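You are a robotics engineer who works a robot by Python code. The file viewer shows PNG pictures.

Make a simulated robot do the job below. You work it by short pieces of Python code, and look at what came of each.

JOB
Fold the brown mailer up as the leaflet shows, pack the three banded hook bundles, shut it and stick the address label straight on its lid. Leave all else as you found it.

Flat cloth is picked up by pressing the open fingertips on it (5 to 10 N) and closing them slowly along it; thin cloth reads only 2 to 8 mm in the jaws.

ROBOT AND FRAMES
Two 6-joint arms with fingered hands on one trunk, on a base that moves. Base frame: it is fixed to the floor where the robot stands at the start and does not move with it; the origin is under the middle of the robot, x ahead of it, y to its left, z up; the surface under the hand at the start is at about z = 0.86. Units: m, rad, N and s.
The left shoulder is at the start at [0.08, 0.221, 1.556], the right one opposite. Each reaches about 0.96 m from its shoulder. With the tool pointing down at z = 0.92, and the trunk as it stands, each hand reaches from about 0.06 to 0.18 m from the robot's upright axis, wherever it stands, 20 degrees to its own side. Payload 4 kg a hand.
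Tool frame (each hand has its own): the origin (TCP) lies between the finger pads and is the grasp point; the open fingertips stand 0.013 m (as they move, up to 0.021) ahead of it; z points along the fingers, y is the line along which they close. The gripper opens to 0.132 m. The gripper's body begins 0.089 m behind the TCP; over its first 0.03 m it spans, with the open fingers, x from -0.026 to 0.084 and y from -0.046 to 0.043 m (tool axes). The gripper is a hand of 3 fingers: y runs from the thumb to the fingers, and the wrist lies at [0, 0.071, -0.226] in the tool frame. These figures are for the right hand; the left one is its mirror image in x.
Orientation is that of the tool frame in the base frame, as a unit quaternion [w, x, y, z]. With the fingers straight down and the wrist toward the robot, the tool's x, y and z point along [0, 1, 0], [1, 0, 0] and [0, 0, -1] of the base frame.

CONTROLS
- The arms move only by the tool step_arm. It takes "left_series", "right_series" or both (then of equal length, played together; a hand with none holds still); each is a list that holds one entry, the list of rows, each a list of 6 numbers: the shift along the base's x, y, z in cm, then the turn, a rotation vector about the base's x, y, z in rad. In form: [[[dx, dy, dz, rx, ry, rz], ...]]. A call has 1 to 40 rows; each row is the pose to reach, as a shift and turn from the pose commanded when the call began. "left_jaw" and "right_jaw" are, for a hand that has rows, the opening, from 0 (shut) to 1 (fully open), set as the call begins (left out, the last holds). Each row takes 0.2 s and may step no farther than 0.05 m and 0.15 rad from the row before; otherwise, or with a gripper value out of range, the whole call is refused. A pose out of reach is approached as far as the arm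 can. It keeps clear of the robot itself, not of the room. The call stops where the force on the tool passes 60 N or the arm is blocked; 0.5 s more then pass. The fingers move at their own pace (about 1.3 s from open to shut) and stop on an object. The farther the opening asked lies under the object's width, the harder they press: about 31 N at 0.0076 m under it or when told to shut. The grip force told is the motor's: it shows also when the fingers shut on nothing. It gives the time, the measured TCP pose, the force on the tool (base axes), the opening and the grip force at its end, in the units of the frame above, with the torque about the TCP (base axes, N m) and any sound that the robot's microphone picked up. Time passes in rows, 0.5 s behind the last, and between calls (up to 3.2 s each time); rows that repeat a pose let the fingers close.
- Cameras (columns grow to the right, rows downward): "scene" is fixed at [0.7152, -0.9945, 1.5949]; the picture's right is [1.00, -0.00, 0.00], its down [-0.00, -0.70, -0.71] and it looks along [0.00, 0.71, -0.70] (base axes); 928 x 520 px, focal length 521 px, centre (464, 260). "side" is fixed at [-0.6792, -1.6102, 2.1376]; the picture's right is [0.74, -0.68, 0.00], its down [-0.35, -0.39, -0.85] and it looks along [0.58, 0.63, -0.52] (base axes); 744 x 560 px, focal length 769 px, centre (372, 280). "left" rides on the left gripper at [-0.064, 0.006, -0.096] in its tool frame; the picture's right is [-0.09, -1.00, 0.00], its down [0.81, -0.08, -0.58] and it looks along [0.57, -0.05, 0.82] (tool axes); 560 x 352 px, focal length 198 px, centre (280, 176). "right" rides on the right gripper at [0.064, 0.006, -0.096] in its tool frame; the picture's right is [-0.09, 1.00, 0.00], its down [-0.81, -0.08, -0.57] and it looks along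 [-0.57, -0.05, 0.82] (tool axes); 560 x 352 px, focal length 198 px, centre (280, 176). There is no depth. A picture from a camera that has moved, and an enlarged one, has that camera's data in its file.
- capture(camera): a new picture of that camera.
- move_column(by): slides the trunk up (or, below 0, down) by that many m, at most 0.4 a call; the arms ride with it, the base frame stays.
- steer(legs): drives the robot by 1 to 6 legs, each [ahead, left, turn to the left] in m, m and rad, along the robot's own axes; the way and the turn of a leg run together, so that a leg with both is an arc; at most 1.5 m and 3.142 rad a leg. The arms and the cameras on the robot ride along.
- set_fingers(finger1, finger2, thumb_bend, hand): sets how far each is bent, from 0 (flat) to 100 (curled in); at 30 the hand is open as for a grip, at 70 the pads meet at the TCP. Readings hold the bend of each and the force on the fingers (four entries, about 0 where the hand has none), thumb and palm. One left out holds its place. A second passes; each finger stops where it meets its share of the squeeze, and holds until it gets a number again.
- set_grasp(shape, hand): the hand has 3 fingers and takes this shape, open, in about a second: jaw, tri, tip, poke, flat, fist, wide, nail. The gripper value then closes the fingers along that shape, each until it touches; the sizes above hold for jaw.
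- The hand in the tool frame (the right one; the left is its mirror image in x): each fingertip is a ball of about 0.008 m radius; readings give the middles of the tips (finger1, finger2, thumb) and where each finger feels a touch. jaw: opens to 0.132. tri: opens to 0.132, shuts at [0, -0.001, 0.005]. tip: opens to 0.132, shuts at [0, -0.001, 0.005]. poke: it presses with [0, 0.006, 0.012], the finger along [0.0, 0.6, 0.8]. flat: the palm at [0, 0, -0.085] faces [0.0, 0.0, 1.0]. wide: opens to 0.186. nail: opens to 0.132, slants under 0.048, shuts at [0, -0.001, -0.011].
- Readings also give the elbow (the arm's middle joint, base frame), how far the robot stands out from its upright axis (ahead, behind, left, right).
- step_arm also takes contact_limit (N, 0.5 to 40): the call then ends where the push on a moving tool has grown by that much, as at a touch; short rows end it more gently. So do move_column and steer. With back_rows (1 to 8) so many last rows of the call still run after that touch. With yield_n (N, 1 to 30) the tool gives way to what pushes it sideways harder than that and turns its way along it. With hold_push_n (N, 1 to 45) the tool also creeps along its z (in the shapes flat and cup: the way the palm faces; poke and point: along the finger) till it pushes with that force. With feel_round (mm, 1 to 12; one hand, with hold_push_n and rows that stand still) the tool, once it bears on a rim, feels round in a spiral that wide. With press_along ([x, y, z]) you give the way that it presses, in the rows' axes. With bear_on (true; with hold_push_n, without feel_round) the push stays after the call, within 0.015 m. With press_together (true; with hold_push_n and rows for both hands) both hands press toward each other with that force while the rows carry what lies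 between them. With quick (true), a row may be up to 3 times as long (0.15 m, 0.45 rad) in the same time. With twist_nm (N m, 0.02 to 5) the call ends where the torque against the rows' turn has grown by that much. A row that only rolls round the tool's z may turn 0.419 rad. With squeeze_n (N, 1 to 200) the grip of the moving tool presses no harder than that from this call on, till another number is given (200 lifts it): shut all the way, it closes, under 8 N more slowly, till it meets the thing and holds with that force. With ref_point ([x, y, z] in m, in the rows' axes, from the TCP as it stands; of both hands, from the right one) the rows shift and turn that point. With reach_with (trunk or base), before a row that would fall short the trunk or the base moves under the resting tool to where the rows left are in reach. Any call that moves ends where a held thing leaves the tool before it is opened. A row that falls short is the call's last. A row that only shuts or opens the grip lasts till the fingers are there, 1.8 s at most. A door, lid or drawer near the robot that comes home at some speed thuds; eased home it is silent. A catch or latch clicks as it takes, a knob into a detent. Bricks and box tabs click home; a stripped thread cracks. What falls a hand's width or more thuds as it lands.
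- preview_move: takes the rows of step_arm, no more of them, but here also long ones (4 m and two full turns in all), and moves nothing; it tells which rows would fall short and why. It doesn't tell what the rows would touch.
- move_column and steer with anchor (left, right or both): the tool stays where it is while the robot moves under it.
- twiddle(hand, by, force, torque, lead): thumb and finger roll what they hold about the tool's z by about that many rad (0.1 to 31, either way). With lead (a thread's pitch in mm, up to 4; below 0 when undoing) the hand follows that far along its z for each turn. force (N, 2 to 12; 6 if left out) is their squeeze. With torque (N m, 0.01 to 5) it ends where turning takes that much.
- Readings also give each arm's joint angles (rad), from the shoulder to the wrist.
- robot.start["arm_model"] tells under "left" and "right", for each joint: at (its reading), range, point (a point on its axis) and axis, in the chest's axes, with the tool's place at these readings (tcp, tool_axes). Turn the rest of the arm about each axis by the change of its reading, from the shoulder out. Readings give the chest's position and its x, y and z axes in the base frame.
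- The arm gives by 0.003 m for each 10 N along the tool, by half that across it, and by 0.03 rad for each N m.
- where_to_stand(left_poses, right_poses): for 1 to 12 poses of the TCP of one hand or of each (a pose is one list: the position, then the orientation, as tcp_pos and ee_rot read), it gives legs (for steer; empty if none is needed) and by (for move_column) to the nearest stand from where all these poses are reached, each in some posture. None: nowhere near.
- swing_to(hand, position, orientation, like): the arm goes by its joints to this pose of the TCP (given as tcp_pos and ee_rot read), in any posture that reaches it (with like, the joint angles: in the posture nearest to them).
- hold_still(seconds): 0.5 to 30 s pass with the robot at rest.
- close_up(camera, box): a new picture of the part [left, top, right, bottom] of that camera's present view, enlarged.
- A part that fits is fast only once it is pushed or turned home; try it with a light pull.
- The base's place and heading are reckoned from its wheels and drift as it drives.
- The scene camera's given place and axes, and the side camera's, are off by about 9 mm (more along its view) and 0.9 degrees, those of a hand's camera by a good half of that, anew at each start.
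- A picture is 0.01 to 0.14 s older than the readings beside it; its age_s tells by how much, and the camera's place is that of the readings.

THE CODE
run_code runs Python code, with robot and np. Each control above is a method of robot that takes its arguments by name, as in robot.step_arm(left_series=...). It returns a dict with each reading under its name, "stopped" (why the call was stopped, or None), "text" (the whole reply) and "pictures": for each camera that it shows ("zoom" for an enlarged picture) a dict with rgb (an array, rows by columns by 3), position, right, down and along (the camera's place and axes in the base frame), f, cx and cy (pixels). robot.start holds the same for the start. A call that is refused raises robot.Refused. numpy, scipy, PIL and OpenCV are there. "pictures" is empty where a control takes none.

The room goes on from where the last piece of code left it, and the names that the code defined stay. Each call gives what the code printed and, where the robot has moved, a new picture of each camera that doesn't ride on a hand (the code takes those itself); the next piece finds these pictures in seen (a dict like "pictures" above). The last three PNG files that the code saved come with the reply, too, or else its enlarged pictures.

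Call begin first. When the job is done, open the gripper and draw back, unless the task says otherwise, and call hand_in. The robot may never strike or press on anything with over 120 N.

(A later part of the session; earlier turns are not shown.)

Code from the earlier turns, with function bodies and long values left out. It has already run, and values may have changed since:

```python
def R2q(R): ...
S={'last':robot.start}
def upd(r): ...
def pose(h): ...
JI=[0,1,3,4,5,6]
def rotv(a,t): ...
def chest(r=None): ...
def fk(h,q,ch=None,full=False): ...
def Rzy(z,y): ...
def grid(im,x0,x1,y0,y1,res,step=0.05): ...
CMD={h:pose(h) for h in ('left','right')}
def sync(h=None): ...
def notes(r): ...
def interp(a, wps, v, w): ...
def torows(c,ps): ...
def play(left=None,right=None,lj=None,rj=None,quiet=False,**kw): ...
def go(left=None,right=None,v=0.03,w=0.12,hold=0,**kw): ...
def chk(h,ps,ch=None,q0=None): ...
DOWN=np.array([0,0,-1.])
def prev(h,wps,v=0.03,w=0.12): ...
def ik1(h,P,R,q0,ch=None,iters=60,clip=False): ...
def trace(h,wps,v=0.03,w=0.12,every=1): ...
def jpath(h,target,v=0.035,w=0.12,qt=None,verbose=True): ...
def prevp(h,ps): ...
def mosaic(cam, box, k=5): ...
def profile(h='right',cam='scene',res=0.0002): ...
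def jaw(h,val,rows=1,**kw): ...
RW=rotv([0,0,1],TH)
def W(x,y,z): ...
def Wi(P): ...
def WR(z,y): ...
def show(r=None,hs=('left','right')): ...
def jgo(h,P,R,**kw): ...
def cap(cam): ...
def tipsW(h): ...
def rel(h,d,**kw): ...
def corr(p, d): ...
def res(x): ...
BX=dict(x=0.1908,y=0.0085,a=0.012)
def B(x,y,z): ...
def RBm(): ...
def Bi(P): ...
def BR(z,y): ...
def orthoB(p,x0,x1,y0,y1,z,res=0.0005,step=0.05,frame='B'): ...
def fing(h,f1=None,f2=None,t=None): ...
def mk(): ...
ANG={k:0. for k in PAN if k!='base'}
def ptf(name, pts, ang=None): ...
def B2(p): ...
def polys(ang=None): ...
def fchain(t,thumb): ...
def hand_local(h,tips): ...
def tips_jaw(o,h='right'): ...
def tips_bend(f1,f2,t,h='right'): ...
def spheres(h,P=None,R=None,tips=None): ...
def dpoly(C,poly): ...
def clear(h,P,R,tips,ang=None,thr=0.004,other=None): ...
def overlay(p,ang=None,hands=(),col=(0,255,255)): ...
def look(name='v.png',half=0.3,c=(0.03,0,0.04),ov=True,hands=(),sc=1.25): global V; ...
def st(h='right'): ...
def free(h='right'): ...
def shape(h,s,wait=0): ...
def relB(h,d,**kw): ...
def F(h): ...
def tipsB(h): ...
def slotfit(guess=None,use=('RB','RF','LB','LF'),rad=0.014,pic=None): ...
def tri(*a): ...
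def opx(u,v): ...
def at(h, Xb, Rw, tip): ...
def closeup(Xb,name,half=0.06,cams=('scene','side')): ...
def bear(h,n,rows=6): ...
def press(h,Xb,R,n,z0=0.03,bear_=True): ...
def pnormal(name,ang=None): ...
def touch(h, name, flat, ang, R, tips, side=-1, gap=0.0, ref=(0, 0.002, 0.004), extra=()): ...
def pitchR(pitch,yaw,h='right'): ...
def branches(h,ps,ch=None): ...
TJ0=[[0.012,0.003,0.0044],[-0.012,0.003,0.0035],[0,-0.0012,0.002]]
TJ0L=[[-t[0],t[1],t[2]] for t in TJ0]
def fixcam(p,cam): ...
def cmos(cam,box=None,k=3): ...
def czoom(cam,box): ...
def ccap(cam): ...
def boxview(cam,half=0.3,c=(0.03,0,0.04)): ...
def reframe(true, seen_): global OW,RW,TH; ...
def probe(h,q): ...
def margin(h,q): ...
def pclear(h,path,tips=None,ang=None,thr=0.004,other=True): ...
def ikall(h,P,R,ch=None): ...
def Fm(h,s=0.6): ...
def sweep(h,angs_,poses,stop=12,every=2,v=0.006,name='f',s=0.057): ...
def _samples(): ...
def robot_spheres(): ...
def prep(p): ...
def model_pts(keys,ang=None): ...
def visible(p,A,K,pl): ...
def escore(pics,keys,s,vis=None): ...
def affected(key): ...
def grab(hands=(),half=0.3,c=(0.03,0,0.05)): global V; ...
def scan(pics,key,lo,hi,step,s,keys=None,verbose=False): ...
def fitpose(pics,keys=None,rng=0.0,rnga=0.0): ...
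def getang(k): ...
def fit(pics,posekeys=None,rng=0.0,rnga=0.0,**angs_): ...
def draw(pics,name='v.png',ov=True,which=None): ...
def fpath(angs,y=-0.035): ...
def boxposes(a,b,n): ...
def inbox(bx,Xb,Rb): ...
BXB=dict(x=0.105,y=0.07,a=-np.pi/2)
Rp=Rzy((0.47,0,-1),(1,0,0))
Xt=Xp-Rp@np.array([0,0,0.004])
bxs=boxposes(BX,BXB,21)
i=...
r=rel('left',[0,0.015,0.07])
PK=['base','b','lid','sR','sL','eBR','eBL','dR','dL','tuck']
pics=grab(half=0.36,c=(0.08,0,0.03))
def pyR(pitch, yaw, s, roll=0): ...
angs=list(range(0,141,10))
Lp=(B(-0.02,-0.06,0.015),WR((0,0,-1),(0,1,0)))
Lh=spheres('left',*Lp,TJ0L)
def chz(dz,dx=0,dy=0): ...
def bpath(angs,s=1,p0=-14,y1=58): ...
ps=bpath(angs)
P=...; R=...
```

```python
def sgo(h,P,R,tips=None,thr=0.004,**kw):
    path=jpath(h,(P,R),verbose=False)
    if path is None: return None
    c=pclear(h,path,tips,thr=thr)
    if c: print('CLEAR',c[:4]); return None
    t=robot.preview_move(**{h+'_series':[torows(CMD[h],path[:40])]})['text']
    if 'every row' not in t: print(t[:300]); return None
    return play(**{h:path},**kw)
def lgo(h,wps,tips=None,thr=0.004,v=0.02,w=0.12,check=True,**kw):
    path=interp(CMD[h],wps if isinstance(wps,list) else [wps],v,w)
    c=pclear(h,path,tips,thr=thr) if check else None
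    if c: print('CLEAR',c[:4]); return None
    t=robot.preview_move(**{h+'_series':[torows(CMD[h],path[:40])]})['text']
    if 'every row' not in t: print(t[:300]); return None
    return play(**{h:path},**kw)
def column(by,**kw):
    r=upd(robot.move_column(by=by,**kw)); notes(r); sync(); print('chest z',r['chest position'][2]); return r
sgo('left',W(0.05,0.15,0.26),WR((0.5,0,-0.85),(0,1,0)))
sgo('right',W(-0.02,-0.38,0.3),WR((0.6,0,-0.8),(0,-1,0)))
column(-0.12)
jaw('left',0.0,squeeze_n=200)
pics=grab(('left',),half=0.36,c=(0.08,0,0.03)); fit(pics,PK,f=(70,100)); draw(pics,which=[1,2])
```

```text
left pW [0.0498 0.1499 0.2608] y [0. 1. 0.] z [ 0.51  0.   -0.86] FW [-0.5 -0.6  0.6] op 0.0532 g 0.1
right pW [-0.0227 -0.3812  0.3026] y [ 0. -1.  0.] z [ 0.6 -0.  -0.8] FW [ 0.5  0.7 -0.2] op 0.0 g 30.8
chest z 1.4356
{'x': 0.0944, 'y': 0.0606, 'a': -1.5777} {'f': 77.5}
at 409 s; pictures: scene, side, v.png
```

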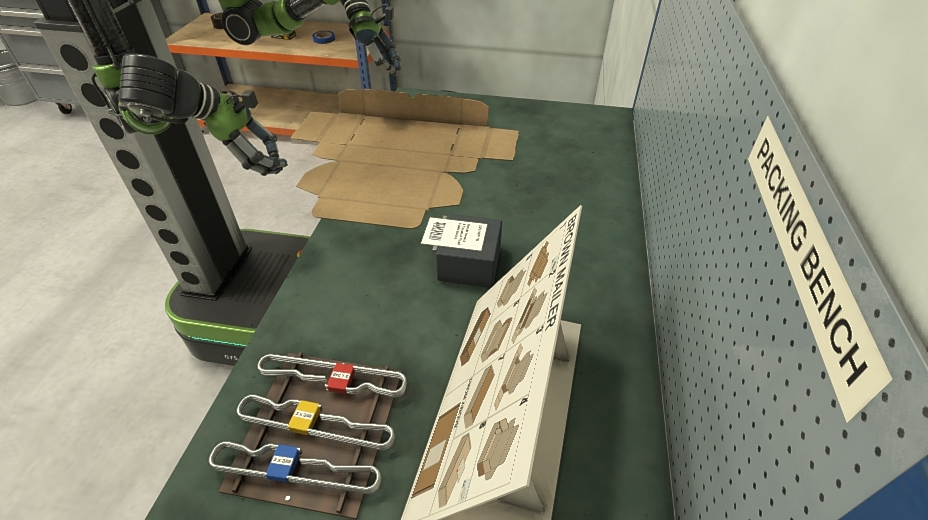

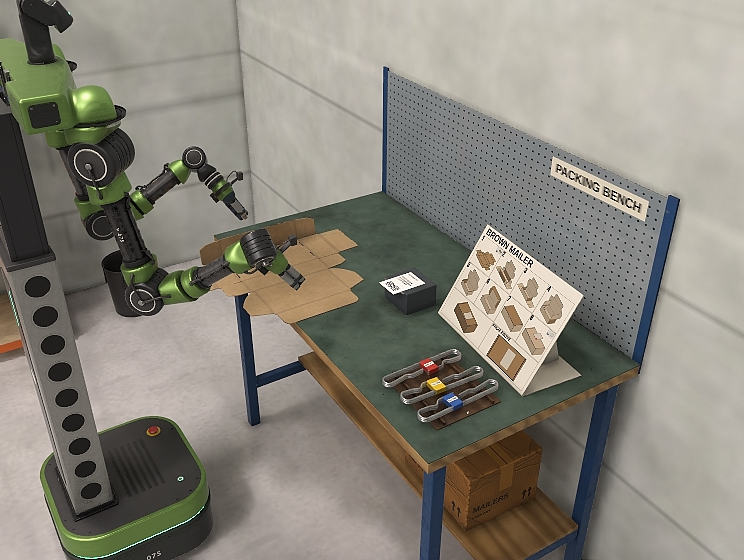

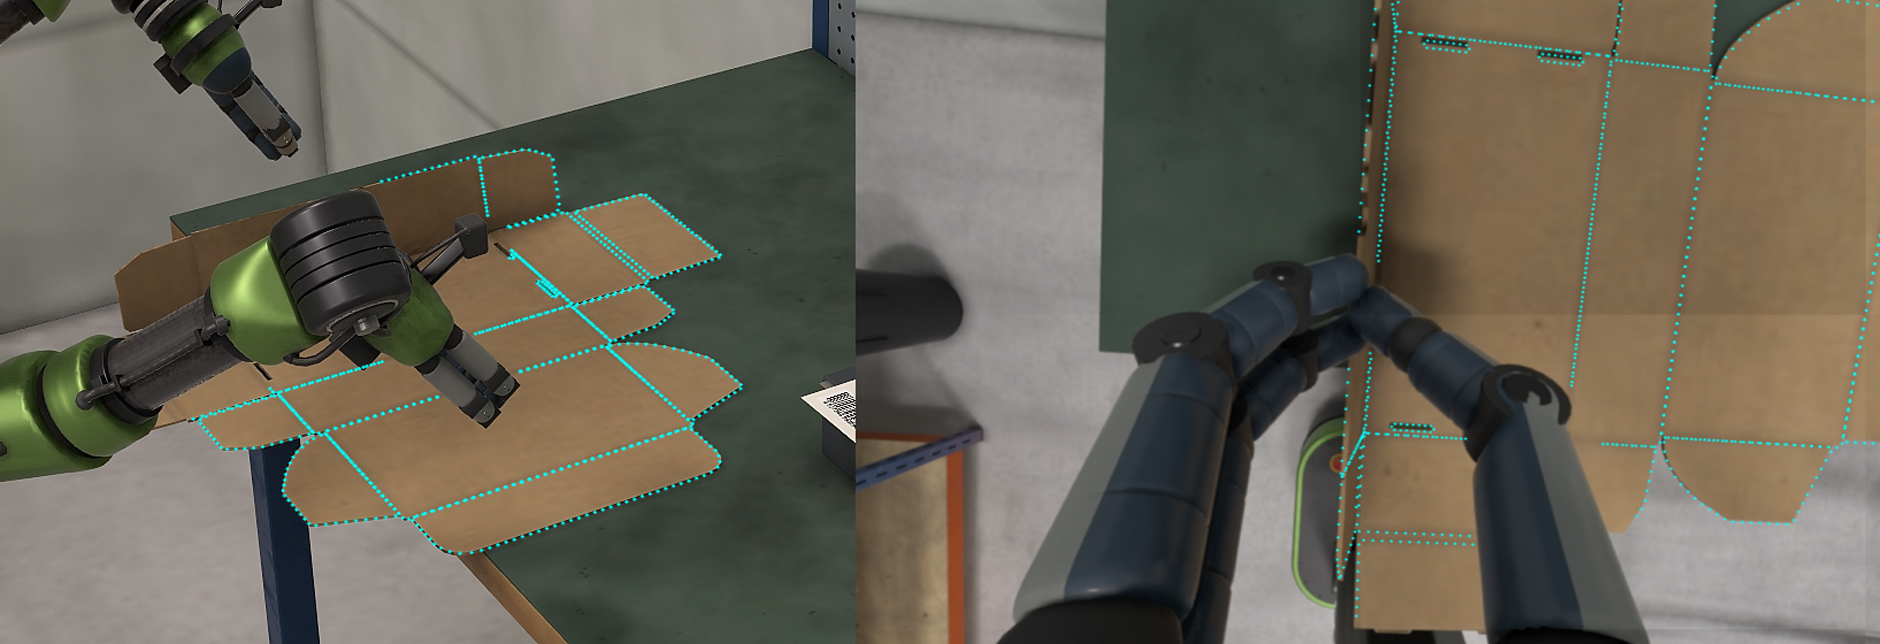

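```python
def bpath(angs):
    out=[]
    for a in angs:
        R=pyR(np.interp(a,[0,60,105],[-14,-8,-6]),np.interp(a,[0,50,135],[40,54,54]),1)
        out.append((touch('right','b',(0.0762+np.interp(a,[0,135],[0.06,0.056]),np.interp(a,[0,40],[-0.117,-0.115])),dict(b=a),R,TJ0,ref=TJ0[1],extra=('eBR',)),R))
    return out
angs=[0,10,20,30,40,50,60,70,80,90,98,105]; ps=bpath(angs)
print([(a,c) for a,(P,R) in zip(angs,ps) for c in [clear('right',P,R,TJ0,dict(b=a),thr=0.008)] if set(c)-{'b','eBR'}])
br=branches('right',ps)
S1=(W(0.0,-0.40,0.12),pyR(-14,30,1)); S2=(W(-0.045,-0.39,0.06),pyR(-14,30,1)); S3=(W(-0.045,-0.37,-0.045),pyR(-14,30,1)); S4=(ps[0][0]+RW@[-0.012,-0.02,-0.02],ps[0][1])
path=interp(S1,[S2,S3,S4,ps[0]],0.02,0.1); br=branches('right',[S1]+path); print(pclear('right',path[:-1],other=False))
```

```text
[]
  start [-0.19 -0.1   0.86  0.24  1.01 -1.58] end [-0.18 -0.26  1.4  -0.13  0.52 -1.39] margin 0.11 bad []
  start [-0.19 -0.1   0.86 -2.9  -1.02  1.56] end [-0.18 -0.26  1.4  -3.27 -0.52  1.75] margin -0.64 bad []
  start [ 0.86 -0.08  1.36 -0.99  0.81 -0.46] end [-0.19  0.67  0.    0.24  2.15 -1.31] margin -0.15 bad [10, 11, 13, 14, 15, 16, 17, 18]
  start [ 0.86 -0.08  1.36  2.15 -0.81  2.68] end [-0.19 -0.1   0.86  3.38 -1.02  1.56] margin -0.52 bad [10, 11]
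[]
at 409 s; pictures: none, as the robot has not moved
```

```python
S1=(W(0.0,-0.38,0.13),pyR(-10,20,1)); S2=(W(-0.06,-0.36,0.05),pyR(-8,18,1)); S3=(W(-0.06,-0.35,-0.035),pyR(-8,18,1)); S3b=(W(-0.045,-0.2,-0.04),pyR(-12,30,1)); S4=(ps[0][0]+RW@[-0.008,-0.02,-0.015],ps[0][1])
path=interp(S1,[S2,S3,S3b,S4],0.02,0.1); br=branches('right',[S1]+path); print(pclear('right',path,other=False))
good=[b for b in br if b[2]>0 and not b[3] and b[0][5]>0]
if good:
    r=upd(robot.swing_to(hand='right',position=S1[0].tolist(),orientation=R2q(S1[1]),like=good[0][0].tolist())); notes(r); sync('right'); show(r,['right']); print(r['right_joint angles'])
    r=lgo('right',[S2,S3,S3b,S4],v=0.015)
    if r is not None:
        r=lgo('left',(B(-0.02,-0.06,0.11),Lp[1]))
        if r is not None: r=press('left',(-0.02,-0.06),Lp[1],25)
pics=grab(half=0.36,c=(0.08,0,0.03)); fit(pics,PK,f=(70,100)); draw(pics)
```

```text
start [ 0.74 -0.23  1.58 -0.84  0.52 -0.63] end [-0.1  -0.08  0.76  0.13  1.08 -1.49] margin 0.07 bad []
  start [ 0.74 -0.23  1.58  2.3  -0.52  2.51] end [-0.1  -0.08  0.76  3.27 -1.08  1.65] margin -0.41 bad []
[]
Traceback (most recent call last):
  File "code58", line 6, in <module>
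    r=upd(robot.swing_to(hand='right',position=S1[0].tolist(),orientation=R2q(S1[1]),like=good[0][0].tolist())); notes(r); sync('right'); show(r,['right']); print(r['right_joint angles'])
          ~~~~~~~~~~~~~~^^^^^^^^^^^^^^^^^^^^^^^^^^^^^^^^^^^^^^^^^^^^^^^^^^^^^^^^^^^^^^^^^^^^^^^^^^^^^^^^^^^^^^
Refused: it found no way there; nothing moved
at 409 s; pictures: scene, side
```

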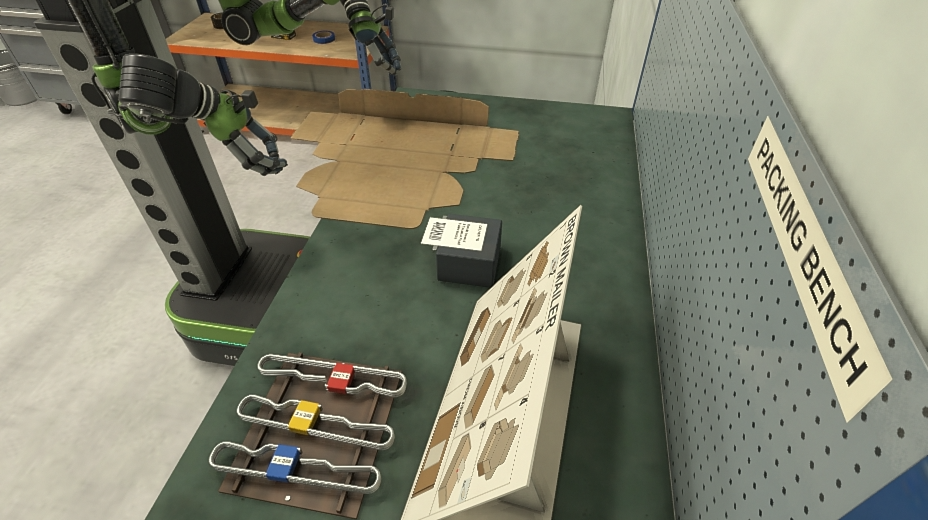

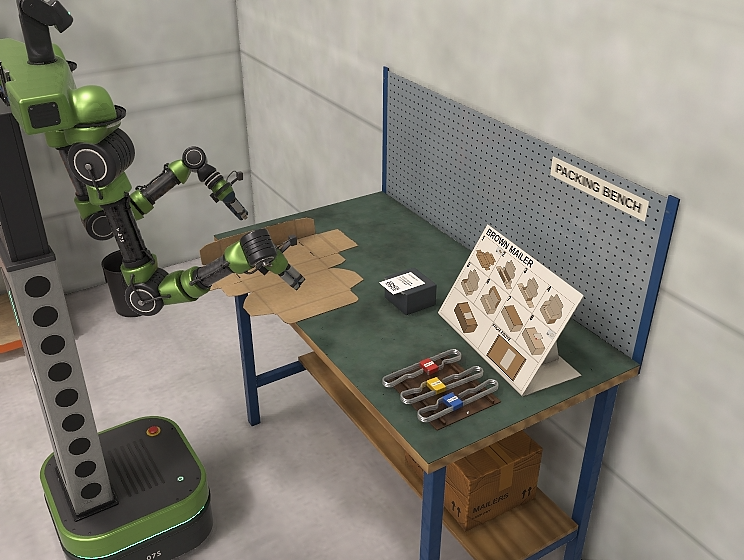

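```python
q0=np.array(S['last']['right_joint angles']); qt=good[0][0]; print(q0,qt)
for u in np.linspace(0,1,6):
    P,R=fk('right',q0+(qt-q0)*u); print(Wi(P),(RW.T@R)[:,2].round(2),clear('right',P,R,TJ0,thr=0.02))
path=jpath('right',S1,qt=qt); print(pclear('right',path,thr=0.02)); prevp('right',path)
```

```text
[ 0.733  0.068  0.     2.096  1.038 -1.998  1.141] [ 0.7389 -0.23    0.      1.5807 -0.8429  0.5171 -0.6331]
[-0.0286 -0.3795  0.1843] [ 0.6 -0.  -0.8] {}
[ 0.0074 -0.4969  0.1555] [ 0.67 -0.48 -0.56] {}
[-0.0074 -0.589   0.1665] [ 0.61 -0.78 -0.13] {}
[-0.0166 -0.5969  0.201 ] [ 0.68 -0.66  0.31] {}
[-0.0005 -0.5153  0.2002] [ 0.88 -0.2   0.44] {}
[-0.   -0.38  0.13] [0.93 0.34 0.17] {}
right qt [ 0.74 -0.23  1.58 -0.84  0.52 -0.63]
  path box [ 0.3447 -0.4046  0.99  ] [ 0.3996 -0.1851  1.0686] 33
[]
right every row is in reach
at 409 s; pictures: scene, side
```

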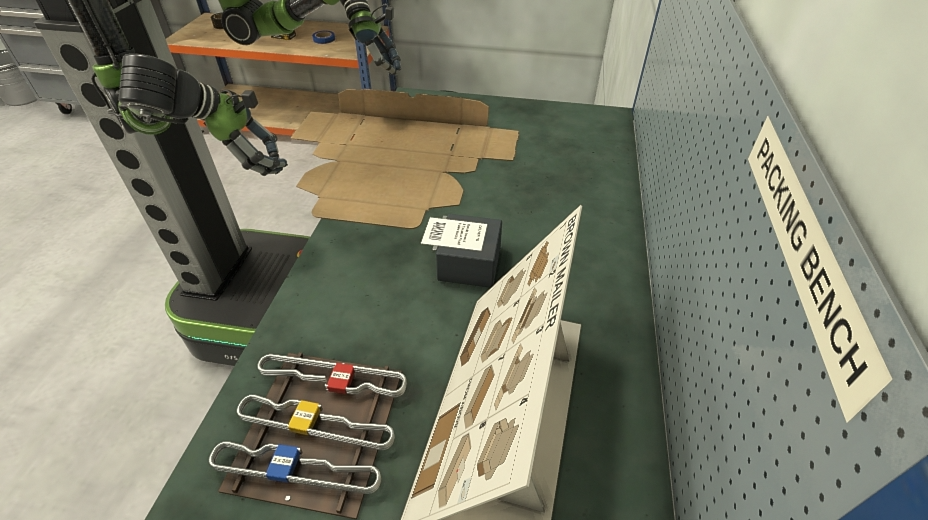

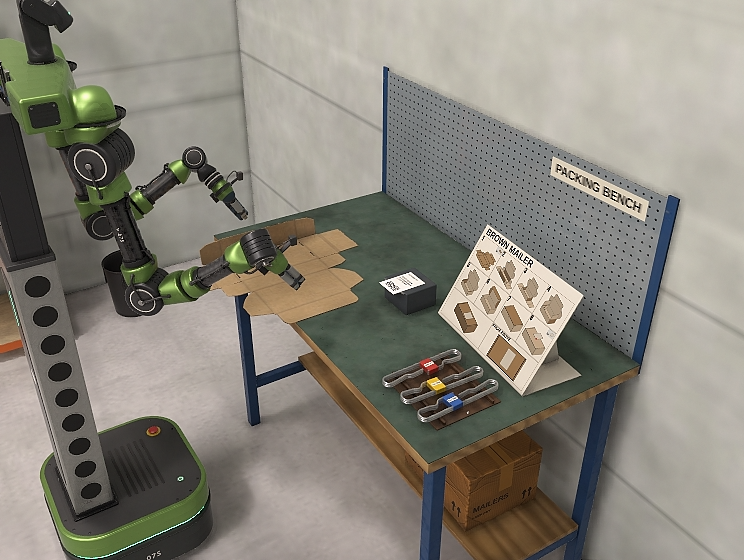

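```python
r=play(right=path); print(r['right_joint angles'])
r=lgo('right',[S2,S3,S3b,S4],v=0.015)
if r is not None:
    r=lgo('left',(B(-0.02,-0.06,0.11),Lp[1]))
    if r is not None: r=press('left',(-0.02,-0.06),Lp[1],25)
pics=grab(half=0.36,c=(0.08,0,0.03)); fit(pics,PK,f=(70,100)); draw(pics)
```

```text
right pW [ 0.0017 -0.379   0.1275] y [-0.34  0.94  0.  ] z [0.93 0.34 0.17] FW [ 0.1 -0.1  0.3] op 0.0 g 30.7
[0.745, -0.236, 0.0, 1.583, -0.85, 0.527, -0.627]
right pW [-0.0292 -0.0972 -0.0359] y [-0.64  0.77 -0.  ] z [0.74 0.62 0.24] FW [-0.8 -0.1  0.5] op 0.0 g 31.2
left pW [0.033  0.0785 0.1092] y [-0.  1.  0.] z [-0.  0. -1.] FW [ 0.5  0.4 -0.2] op 0.0001 g 31.1
  >> stopped in row 8 (left hand): the force on the tool changed by as much as was asked; the commanded pose now lies on the row's line, as far along as the tool got
left pW [0.0333 0.0828 0.0115] y [-0.  1.  0.] z [ 0.01  0.   -1.  ] FW [-5.8  8.2 25.7] op 0.0001 g 31.0
{'x': 0.0952, 'y': 0.0601, 'a': -1.5797} {'f': 76.5}
at 431 s; pictures: scene, side, v.png
```

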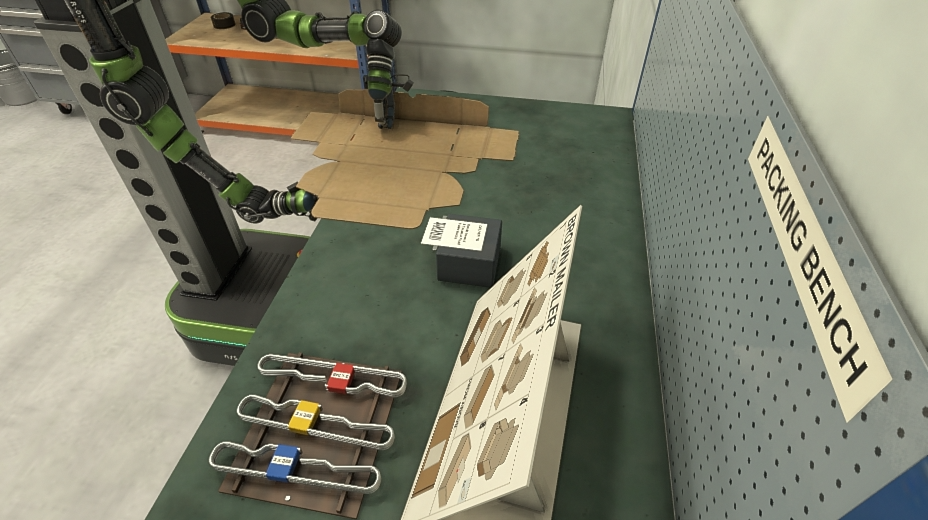

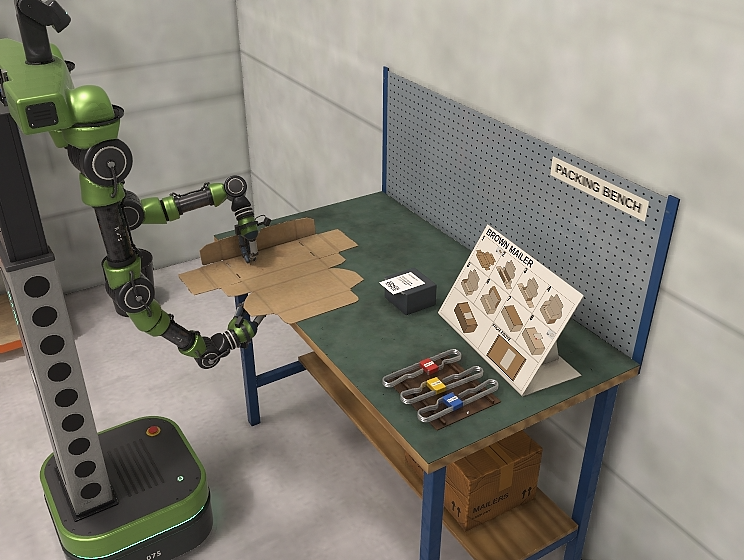

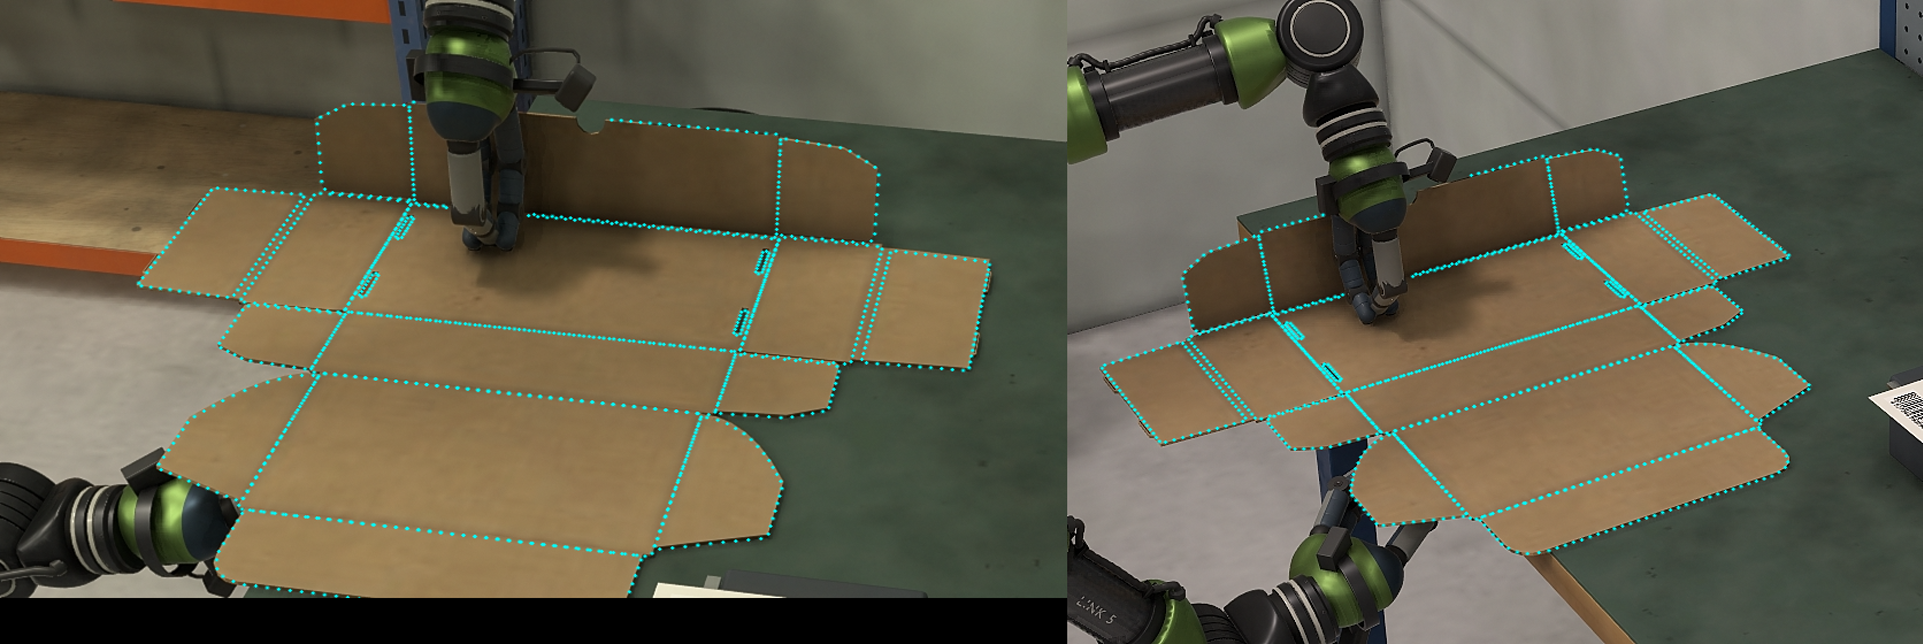

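```python
ps=bpath(angs)
if prevp('right',interp(CMD['right'],ps,0.015,0.1)):
    ok=sweep('right',angs[:6],ps[:6],every=3)
    ANG['b']=48; pics=grab(half=0.36,c=(0.08,0,0.08)); fit(pics,['base','sR','sL','rL','rR'],b=15,lid=10); draw(pics,'v1.png')
```

```text
right every row is in reach
20 F [ 1.2  0.4 -8.7] other [-4.3  5.6 24.5]
50 F [-0.3 -3.  -7.8] other [-2.1  5.1 23.7]
{'x': 0.0961, 'y': 0.0595, 'a': -1.5635} {'f': 76.5, 'b': 33.0}
at 435 s; pictures: scene, side, v1.png
```

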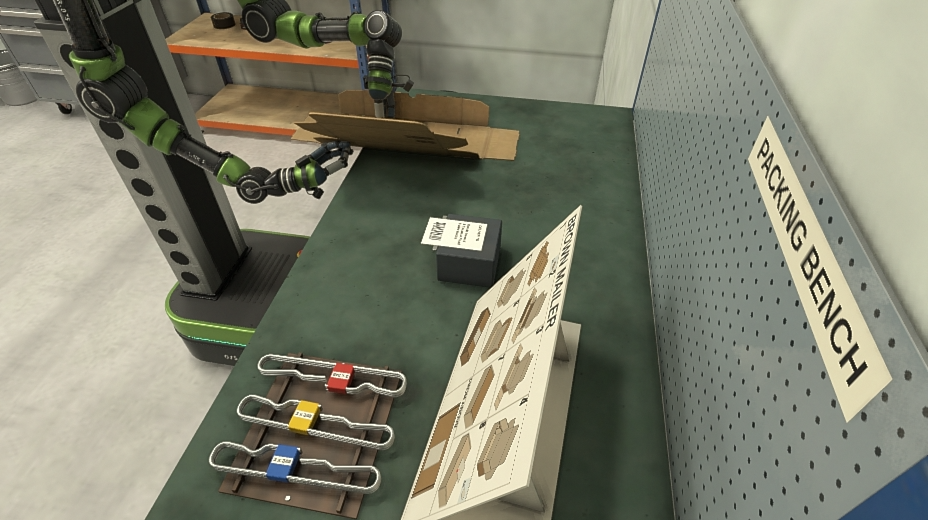

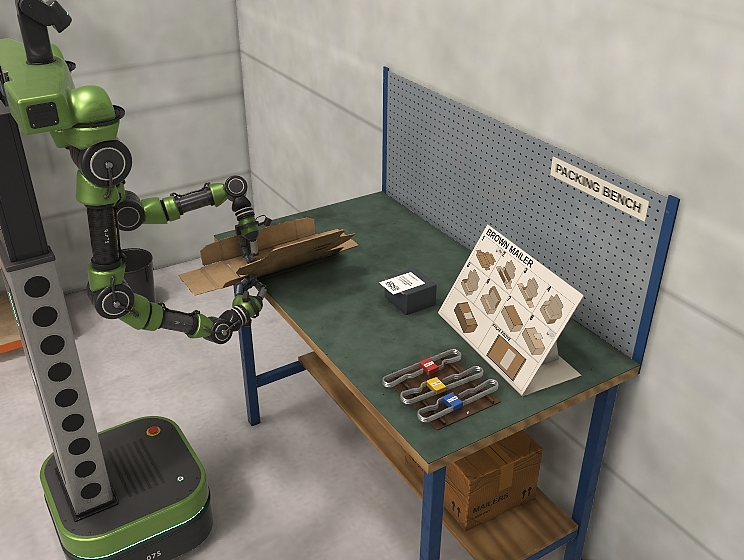

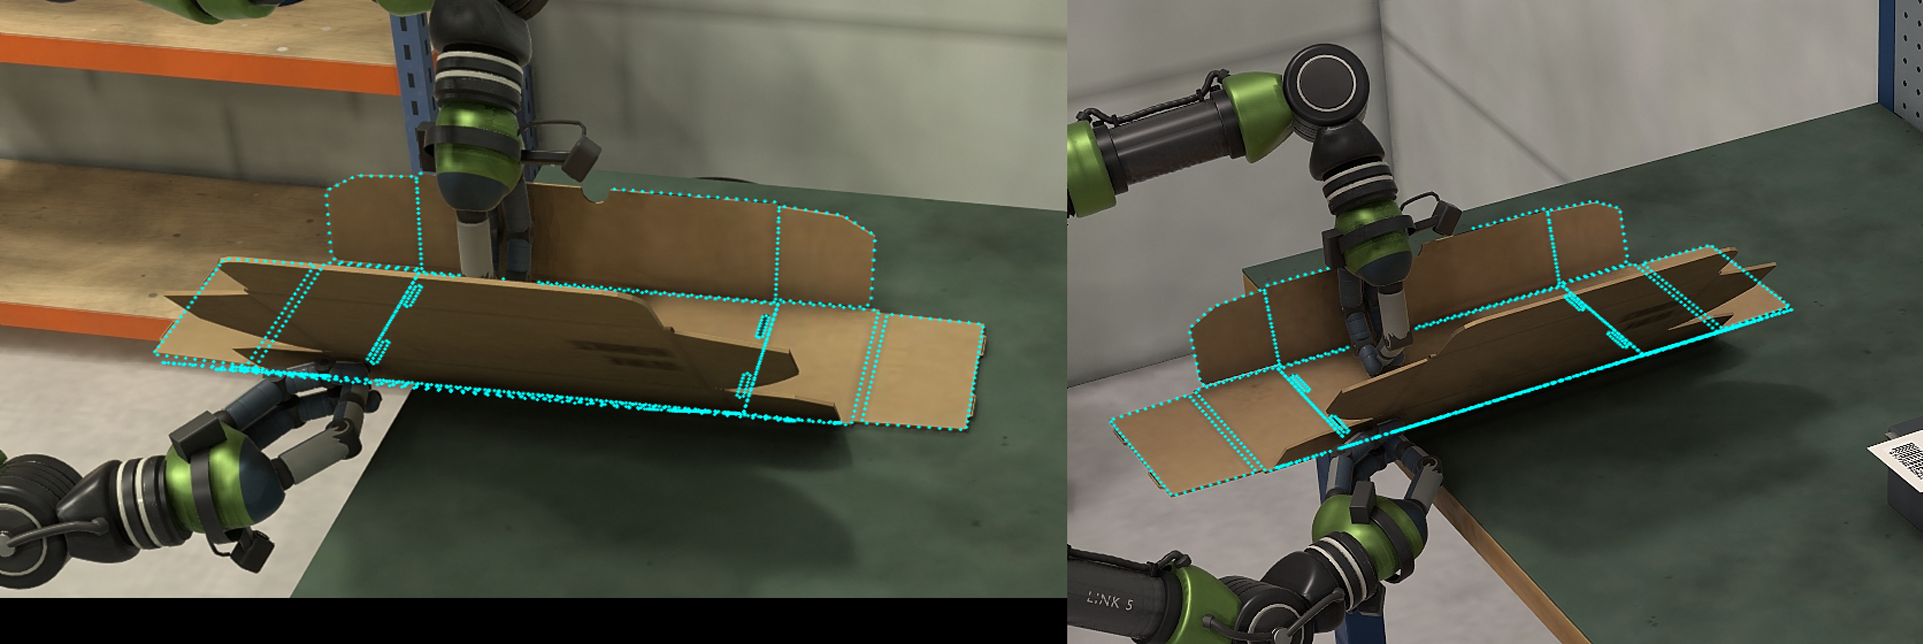

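```python
def scan(pics,key,lo,hi,step,s,keys=None,verbose=False):
    if keys is None:
        keys={'b':['b','lid','tuck','dL','dR','eBL','eBR'],'lid':['lid','tuck','dL','dR'],'f':['f','eFL','eFR'],'sL':['sL','rL'],'sR':['sR','rR']}.get(key,[key if key[0] not in 'qR' else 'r'+key[1]])
    vals=np.arange(lo,hi+1e-9,step); sc=[]
    def setv(v):
        if key[0]=='R': ANG['q'+key[1]]=ANG['r'+key[1]]=v/2
        else: ANG[key]=v
    for v in vals: setv(v); sc.append(escore(pics,keys,s))
    v=float(vals[int(np.argmax(sc))]); setv(v); return v
_visible=visible
def visible(p,A,K,pl):
    vis=_visible(p,A,K,pl)
    for k in set(K):
        poly=pl[k]; n=np.cross(poly[1]-poly[0],poly[2]-poly[1]); n/=np.linalg.norm(n); d=poly.mean(0)-p['position']
        if abs(n@d)/np.linalg.norm(d)<0.12: vis&=(K!=k)|(np.arange(len(K))%4==0)
    return vis
ps=bpath(angs)
ok=sweep('right',angs[6:],ps[6:],every=2,stop=13)
ANG['b']=100; pics=grab(half=0.4,c=(0.05,0,0.12)); fit(pics,['sR','sL','rL','rR'],b=15,lid=10); draw(pics,'v1.png')
```

```text
70 F [-1.3 -4.3 -4.7] other [-4.1  5.7 25.6]
90 F [ 1.7 -4.8 -1.8] other [-3.5  5.8 24.6]
105 F [ 0.2 -6.8 -0.6] other [-2.5  6.5 25.4]
{'x': 0.0966, 'y': 0.0599, 'a': -1.5689} {'f': 76.5, 'b': 92.0}
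at 440 s; pictures: scene, side, v1.png
```

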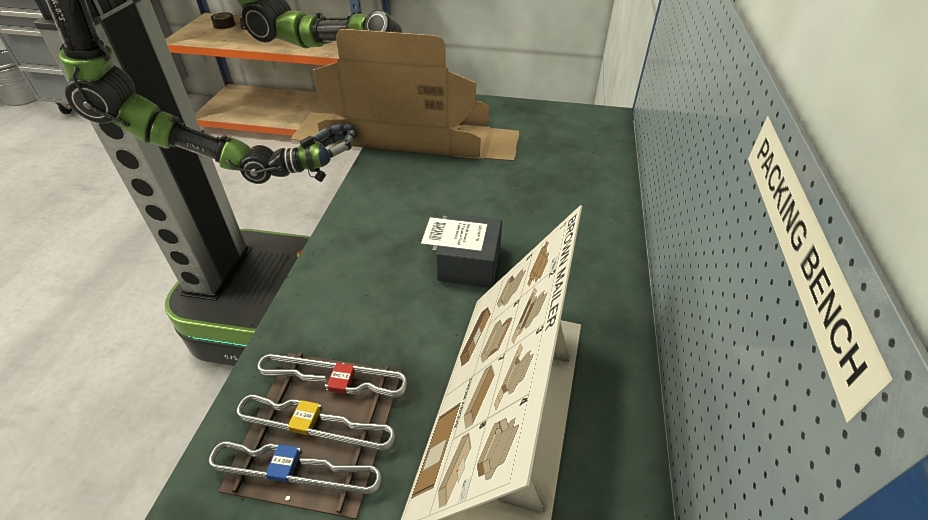

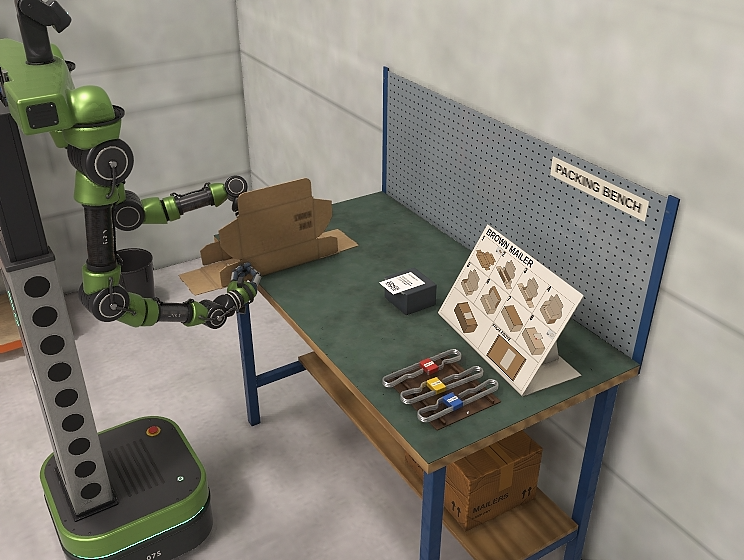

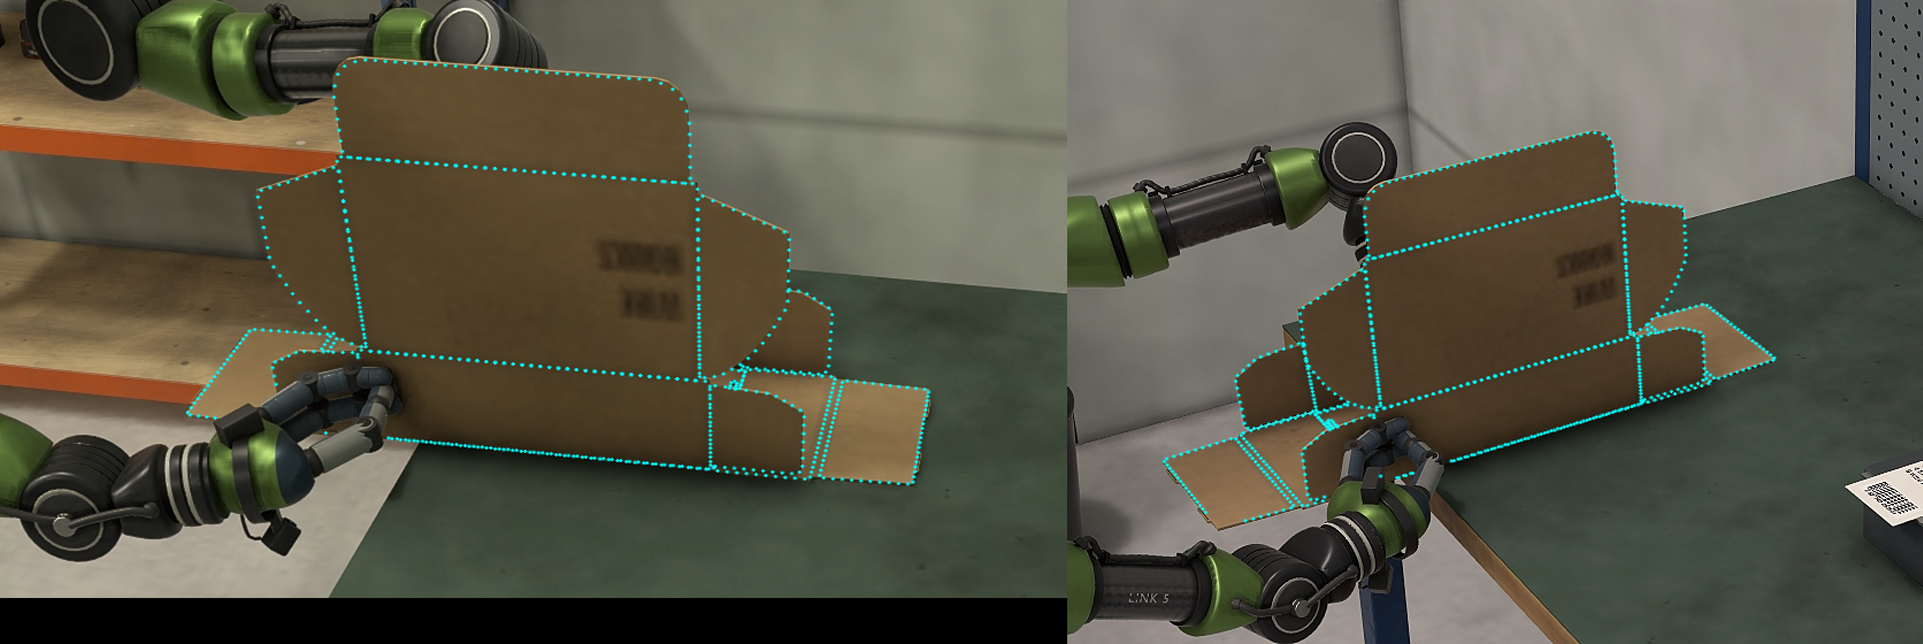

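```python
a2=[111,118]; p2=bpath(a2)
print(clear('left',*pose('left'),S['last']['left_fingertips'],dict(b=106),thr=0.02), chk('right',p2))
sweep('right',a2,p2,every=2,stop=13)
ANG['b']=104; pics=grab(half=0.4,c=(0.05,0,0.12)); fit(pics,['sR','sL','rL','rR'],b=12,lid=10)
back=bpath([105,90,75,60,50]); r=go(right=back,v=0.008,w=0.08); upd(robot.hold_still(seconds=1))
pics=grab(('left',),half=0.4,c=(0.05,0,0.12)); fit(pics,['sR','sL','rL','rR'],b=(45,90),lid=10); draw(pics,'v1.png',which=[0,1])
```

```text
{'base': ('f2c', -0.6), 'f': ('f1a', 16.2), 'lid': ('palm', 14.8), 'table': ('f2c', 2.4)} (array([-0.1995, -0.2505,  0.    ,  1.3875, -0.0848,  0.5108, -1.4251]), 0.12, [])
118 F [-0.7 -7.3 -0.4] other [-2.7  6.3 24.5]
{'x': 0.0967, 'y': 0.0603, 'a': -1.5684} {'f': 76.5, 'b': 108.0, 'lid': 0.5}
right pW [-0.0175 -0.0646  0.0292] y [-0.81  0.59 -0.  ] z [0.58 0.8  0.16] FW [ 0.1 -0.6 -0.6] op 0.0 g 31.5
{'x': 0.0965, 'y': 0.06, 'a': -1.5667} {'f': 76.5, 'b': 74.5, 'lid': 0.5}
at 449 s; pictures: scene, side, v1.png
```

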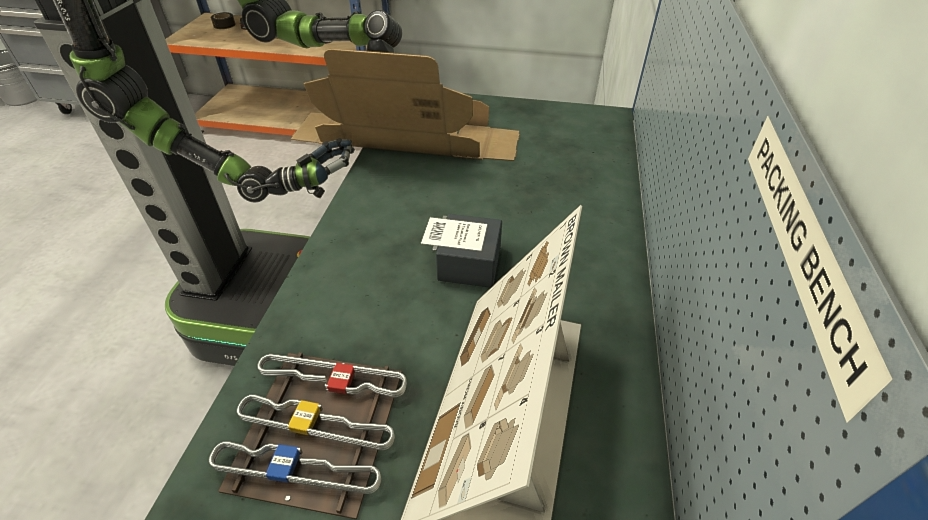

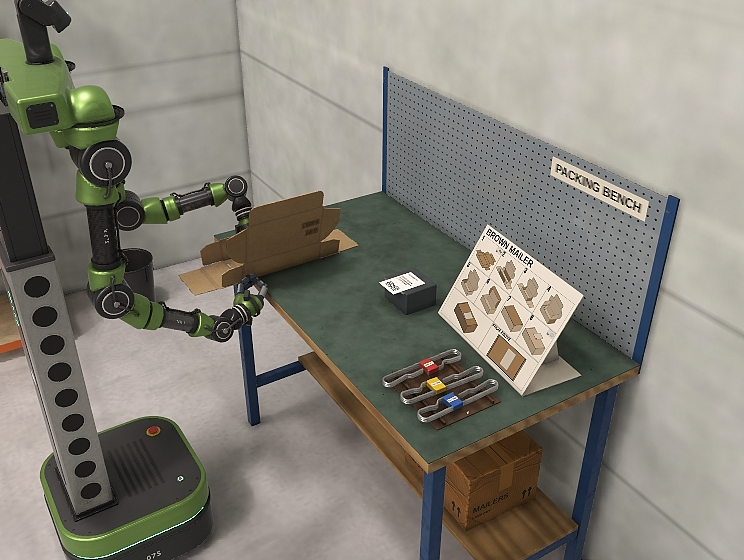

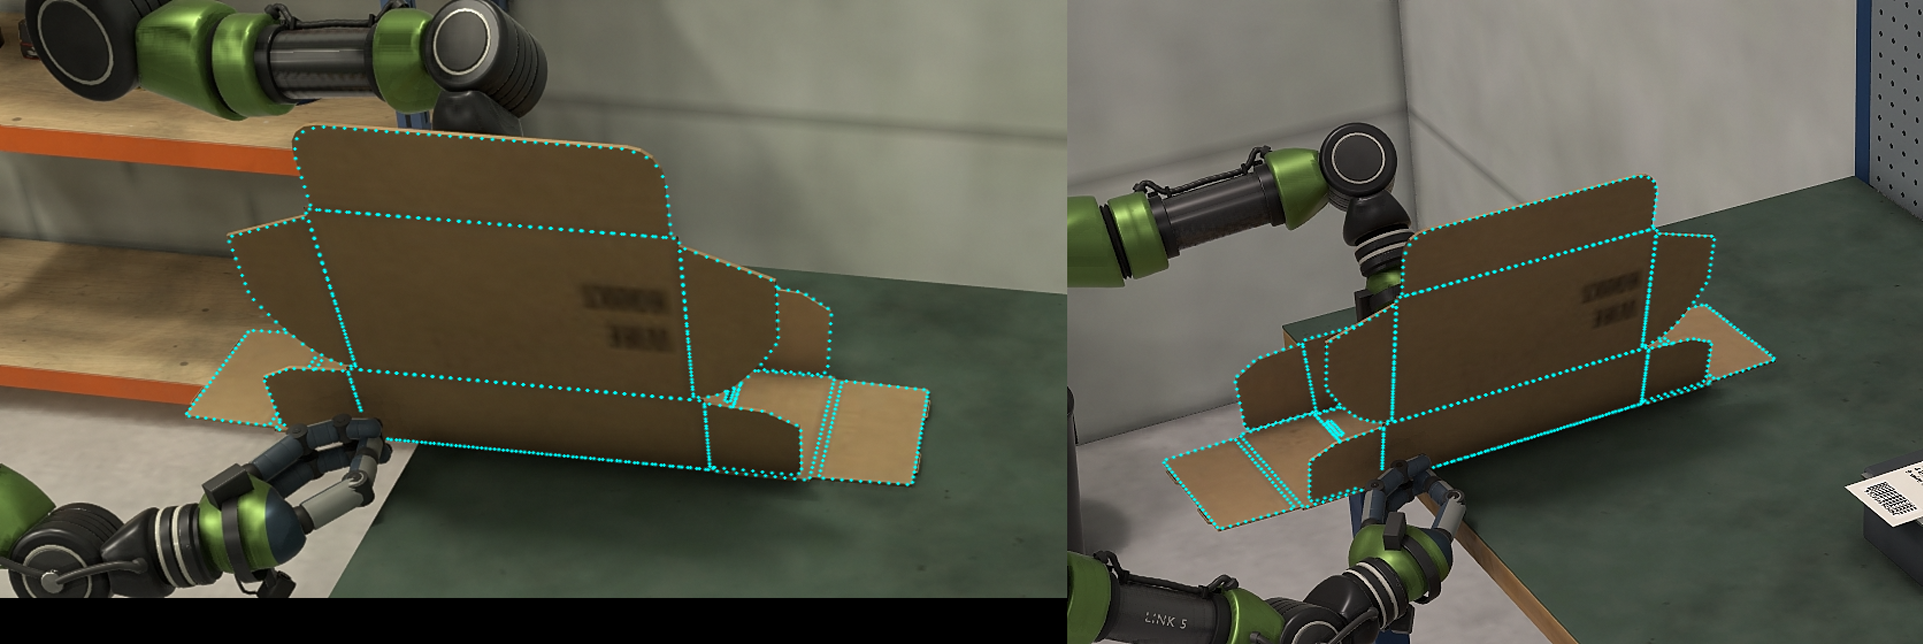

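```python
pl128=polys(dict(b=128,f=76)); best=[]
c_,r_,n_=hand_local('left',TJ0L)
for lean in (15,20,25,30,35):
  for tow in (0,15,30,45):
    for yaw in (-30,0,30,60):
      for x in (-0.03,-0.02,-0.01,0.0):
        R=RW@rotv([1,0,0],-np.radians(lean))@rotv([0,1,0],-np.radians(tow))@rotv([0,0,1],np.radians(yaw))@Rzy(DOWN,(0,1,0))
        C=c_@R.T; P=B(x,-0.075,0); P[2]+=0.003-(C[:,2]-r_).min(); C=C+P
        dl=min((dpoly(C,pl128[k])-r_-.0015).min() for k in ('b','lid','tuck','dR','eBR')); df=min((dpoly(C,pl128[k])-r_-.0015).min() for k in ('f','eFR'))
        best.append((min(dl,df+0.004),lean,tow,yaw,x,round(dl*1000,1),round(df*1000,1),P,R))
best.sort(key=lambda b:-b[0])
for b in best[:8]: print(b[1:7],(RW.T@b[8])[:,2].round(2),[q[JI].round(2) for q in ikall('left',b[7],b[8])][:1])
```

```text
(35, 0, 60, -0.01, np.float64(10.3), np.float64(2.2)) [-0.   -0.57 -0.82] [array([-0.03,  0.05,  1.58,  0.96, -0.99,  2.58])]
(35, 15, 60, -0.01, np.float64(10.9), np.float64(1.8)) [ 0.26 -0.55 -0.79] [array([-0.07, -0.09,  1.68,  1.05, -0.69,  2.42])]
(20, 45, 60, -0.03, np.float64(5.1), np.float64(3.3)) [ 0.71 -0.24 -0.66] [array([-0.29, -0.27,  1.7 ,  2.57, -0.13,  0.53])]
(30, 15, 60, -0.02, np.float64(9.6), np.float64(0.7)) [ 0.26 -0.48 -0.84] [array([-0.08, -0.1 ,  1.71,  0.92, -0.7 ,  2.48])]
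(30, 0, 60, -0.02, np.float64(9.0), np.float64(0.7)) [ 0.   -0.5  -0.87] [array([-0.04,  0.05,  1.61,  0.85, -1.01,  2.62])]
(30, 30, 60, -0.02, np.float64(10.7), np.float64(-0.4)) [ 0.5  -0.43 -0.75] [array([-0.16, -0.21,  1.72, -1.93,  0.36, -1.02])]
(25, 30, 60, -0.03, np.float64(10.7), np.float64(-1.0)) [ 0.5  -0.37 -0.78] [array([-0.16, -0.21,  1.75,  1.03, -0.37,  2.22])]
(20, 30, 60, -0.03, np.float64(2.9), np.float64(4.9)) [ 0.5  -0.3  -0.81] [array([-0.2 , -0.21,  1.77,  0.8 , -0.36,  2.37])]
at 449 s; pictures: none, as the robot has not moved
```

```python
R=RW@rotv([1,0,0],-np.radians(32))@rotv([0,1,0],-np.radians(10))@rotv([0,0,1],np.radians(60))@Rzy(DOWN,(0,1,0))
C=c_@R.T; P=B(-0.013,-0.07,0); P[2]+=0.003-(C[:,2]-r_).min(); Lp2=(P,R)
r=rel('left',[0,0,0.015],quiet=True)
r=lgo('left',[(P+RW@[0,-0.012,0.022],R),(P+[0,0,0.008],R)],thr=0.001,v=0.01,w=0.1)
def pressdown(h,n,d=0.02):
    r=rel(h,[0,0,-d],v=0.003,contact_limit=2.5,quiet=True)
    return play(**{h:[CMD[h]]*5},hold_push_n=n,press_along=[0,0,-1],bear_on=True)
if r is not None:
    pressdown('left',25)
    pics=grab(('left',),half=0.4,c=(0.05,0,0.12)); fit(pics,['sR','sL','rL','rR','b'],b=5,f=10)
    def bpath(angs):
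        out=[]
        for a in angs:
            R=pyR(np.interp(a,[0,60,105,140],[-14,-8,-6,0]),np.interp(a,[0,50,135],[40,54,54]),1)
            out.append((touch('right','b',(0.0762+np.interp(a,[0,135],[0.06,0.058]),np.interp(a,[0,40,140],[-0.117,-0.113,-0.105])),dict(b=a),R,TJ0,ref=TJ0[1],extra=('eBR',)),R))
        return out
    a2=[70,80,90,100,110,120,128,136]; p2=bpath(a2); print(chk('right',p2),[clear('right',*p,TJ0,dict(b=a)) for a,p in zip(a2,p2)][-1])
    if prevp('right',interp(CMD['right'],p2,0.015,0.1)):
        sweep('right',a2,p2,every=2,stop=13)
        ANG['b']=124; pics=grab(half=0.4,c=(0.05,0,0.12)); fit(pics,['sR','sL','rL','rR'],b=12,lid=10); draw(pics,'v1.png')
        r=go(right=p2[-2::-1],v=0.008,w=0.08); upd(robot.hold_still(seconds=1))
        pics=grab(half=0.4,c=(0.05,0,0.12)); fit(pics,['sR','sL','rL','rR'],b=(70,105),lid=10)
```

```text
left pW [0.0276 0.0711 0.019 ] y [-0.85  0.35 -0.39] z [ 0.17 -0.52 -0.83] FW [ 0.7 -0.5  0.9] op 0.0001 g 31.5
  >> stopped in row 2 (left hand): the force on the tool changed by as much as was asked; the commanded pose now lies on the row's line, as far along as the tool got
left pW [0.0274 0.0732 0.0148] y [-0.85  0.34 -0.4 ] z [ 0.18 -0.53 -0.83] FW [-4.3 -0.7 24.6] op 0.0001 g 30.9
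{'x': 0.0966, 'y': 0.0597, 'a': -1.5757} {'f': 72.0, 'b': 74.5, 'lid': 0.5}
(array([-0.2619, -0.2471,  0.    ,  1.4468,  0.0501,  0.3756, -1.6085]), 0.12, []) {'b': ('f1b', 0.0), 'eBR': ('f1b', 3.3)}
right every row is in reach
80 F [ 0.5  0.1 -0.4] other [-4.9 -0.9 24.2]
100 F [ 0.2 -3.6  1.1] other [-3.8 -0.2 23. ]
120 F [-1.3 -4.3 -0.2] other [-2.5 -0.4 24. ]
136 F [-0.6 -6.3  0. ] other [-3.2  0.  23.3]
{'x': 0.0969, 'y': 0.0613, 'a': -1.5737} {'f': 72.0, 'b': 126.5, 'lid': 1.0}
right pW [-0.0106 -0.0491  0.0405] y [-0.81  0.58 -0.01] z [0.58 0.81 0.13] FW [ 0.4 -0.2 -0.8] op 0.0 g 31.0
{'x': 0.0968, 'y': 0.0609, 'a': -1.5736} {'f': 72.0, 'b': 95.0, 'lid': 1.0}
at 477 s; pictures: scene, side, v1.png
```

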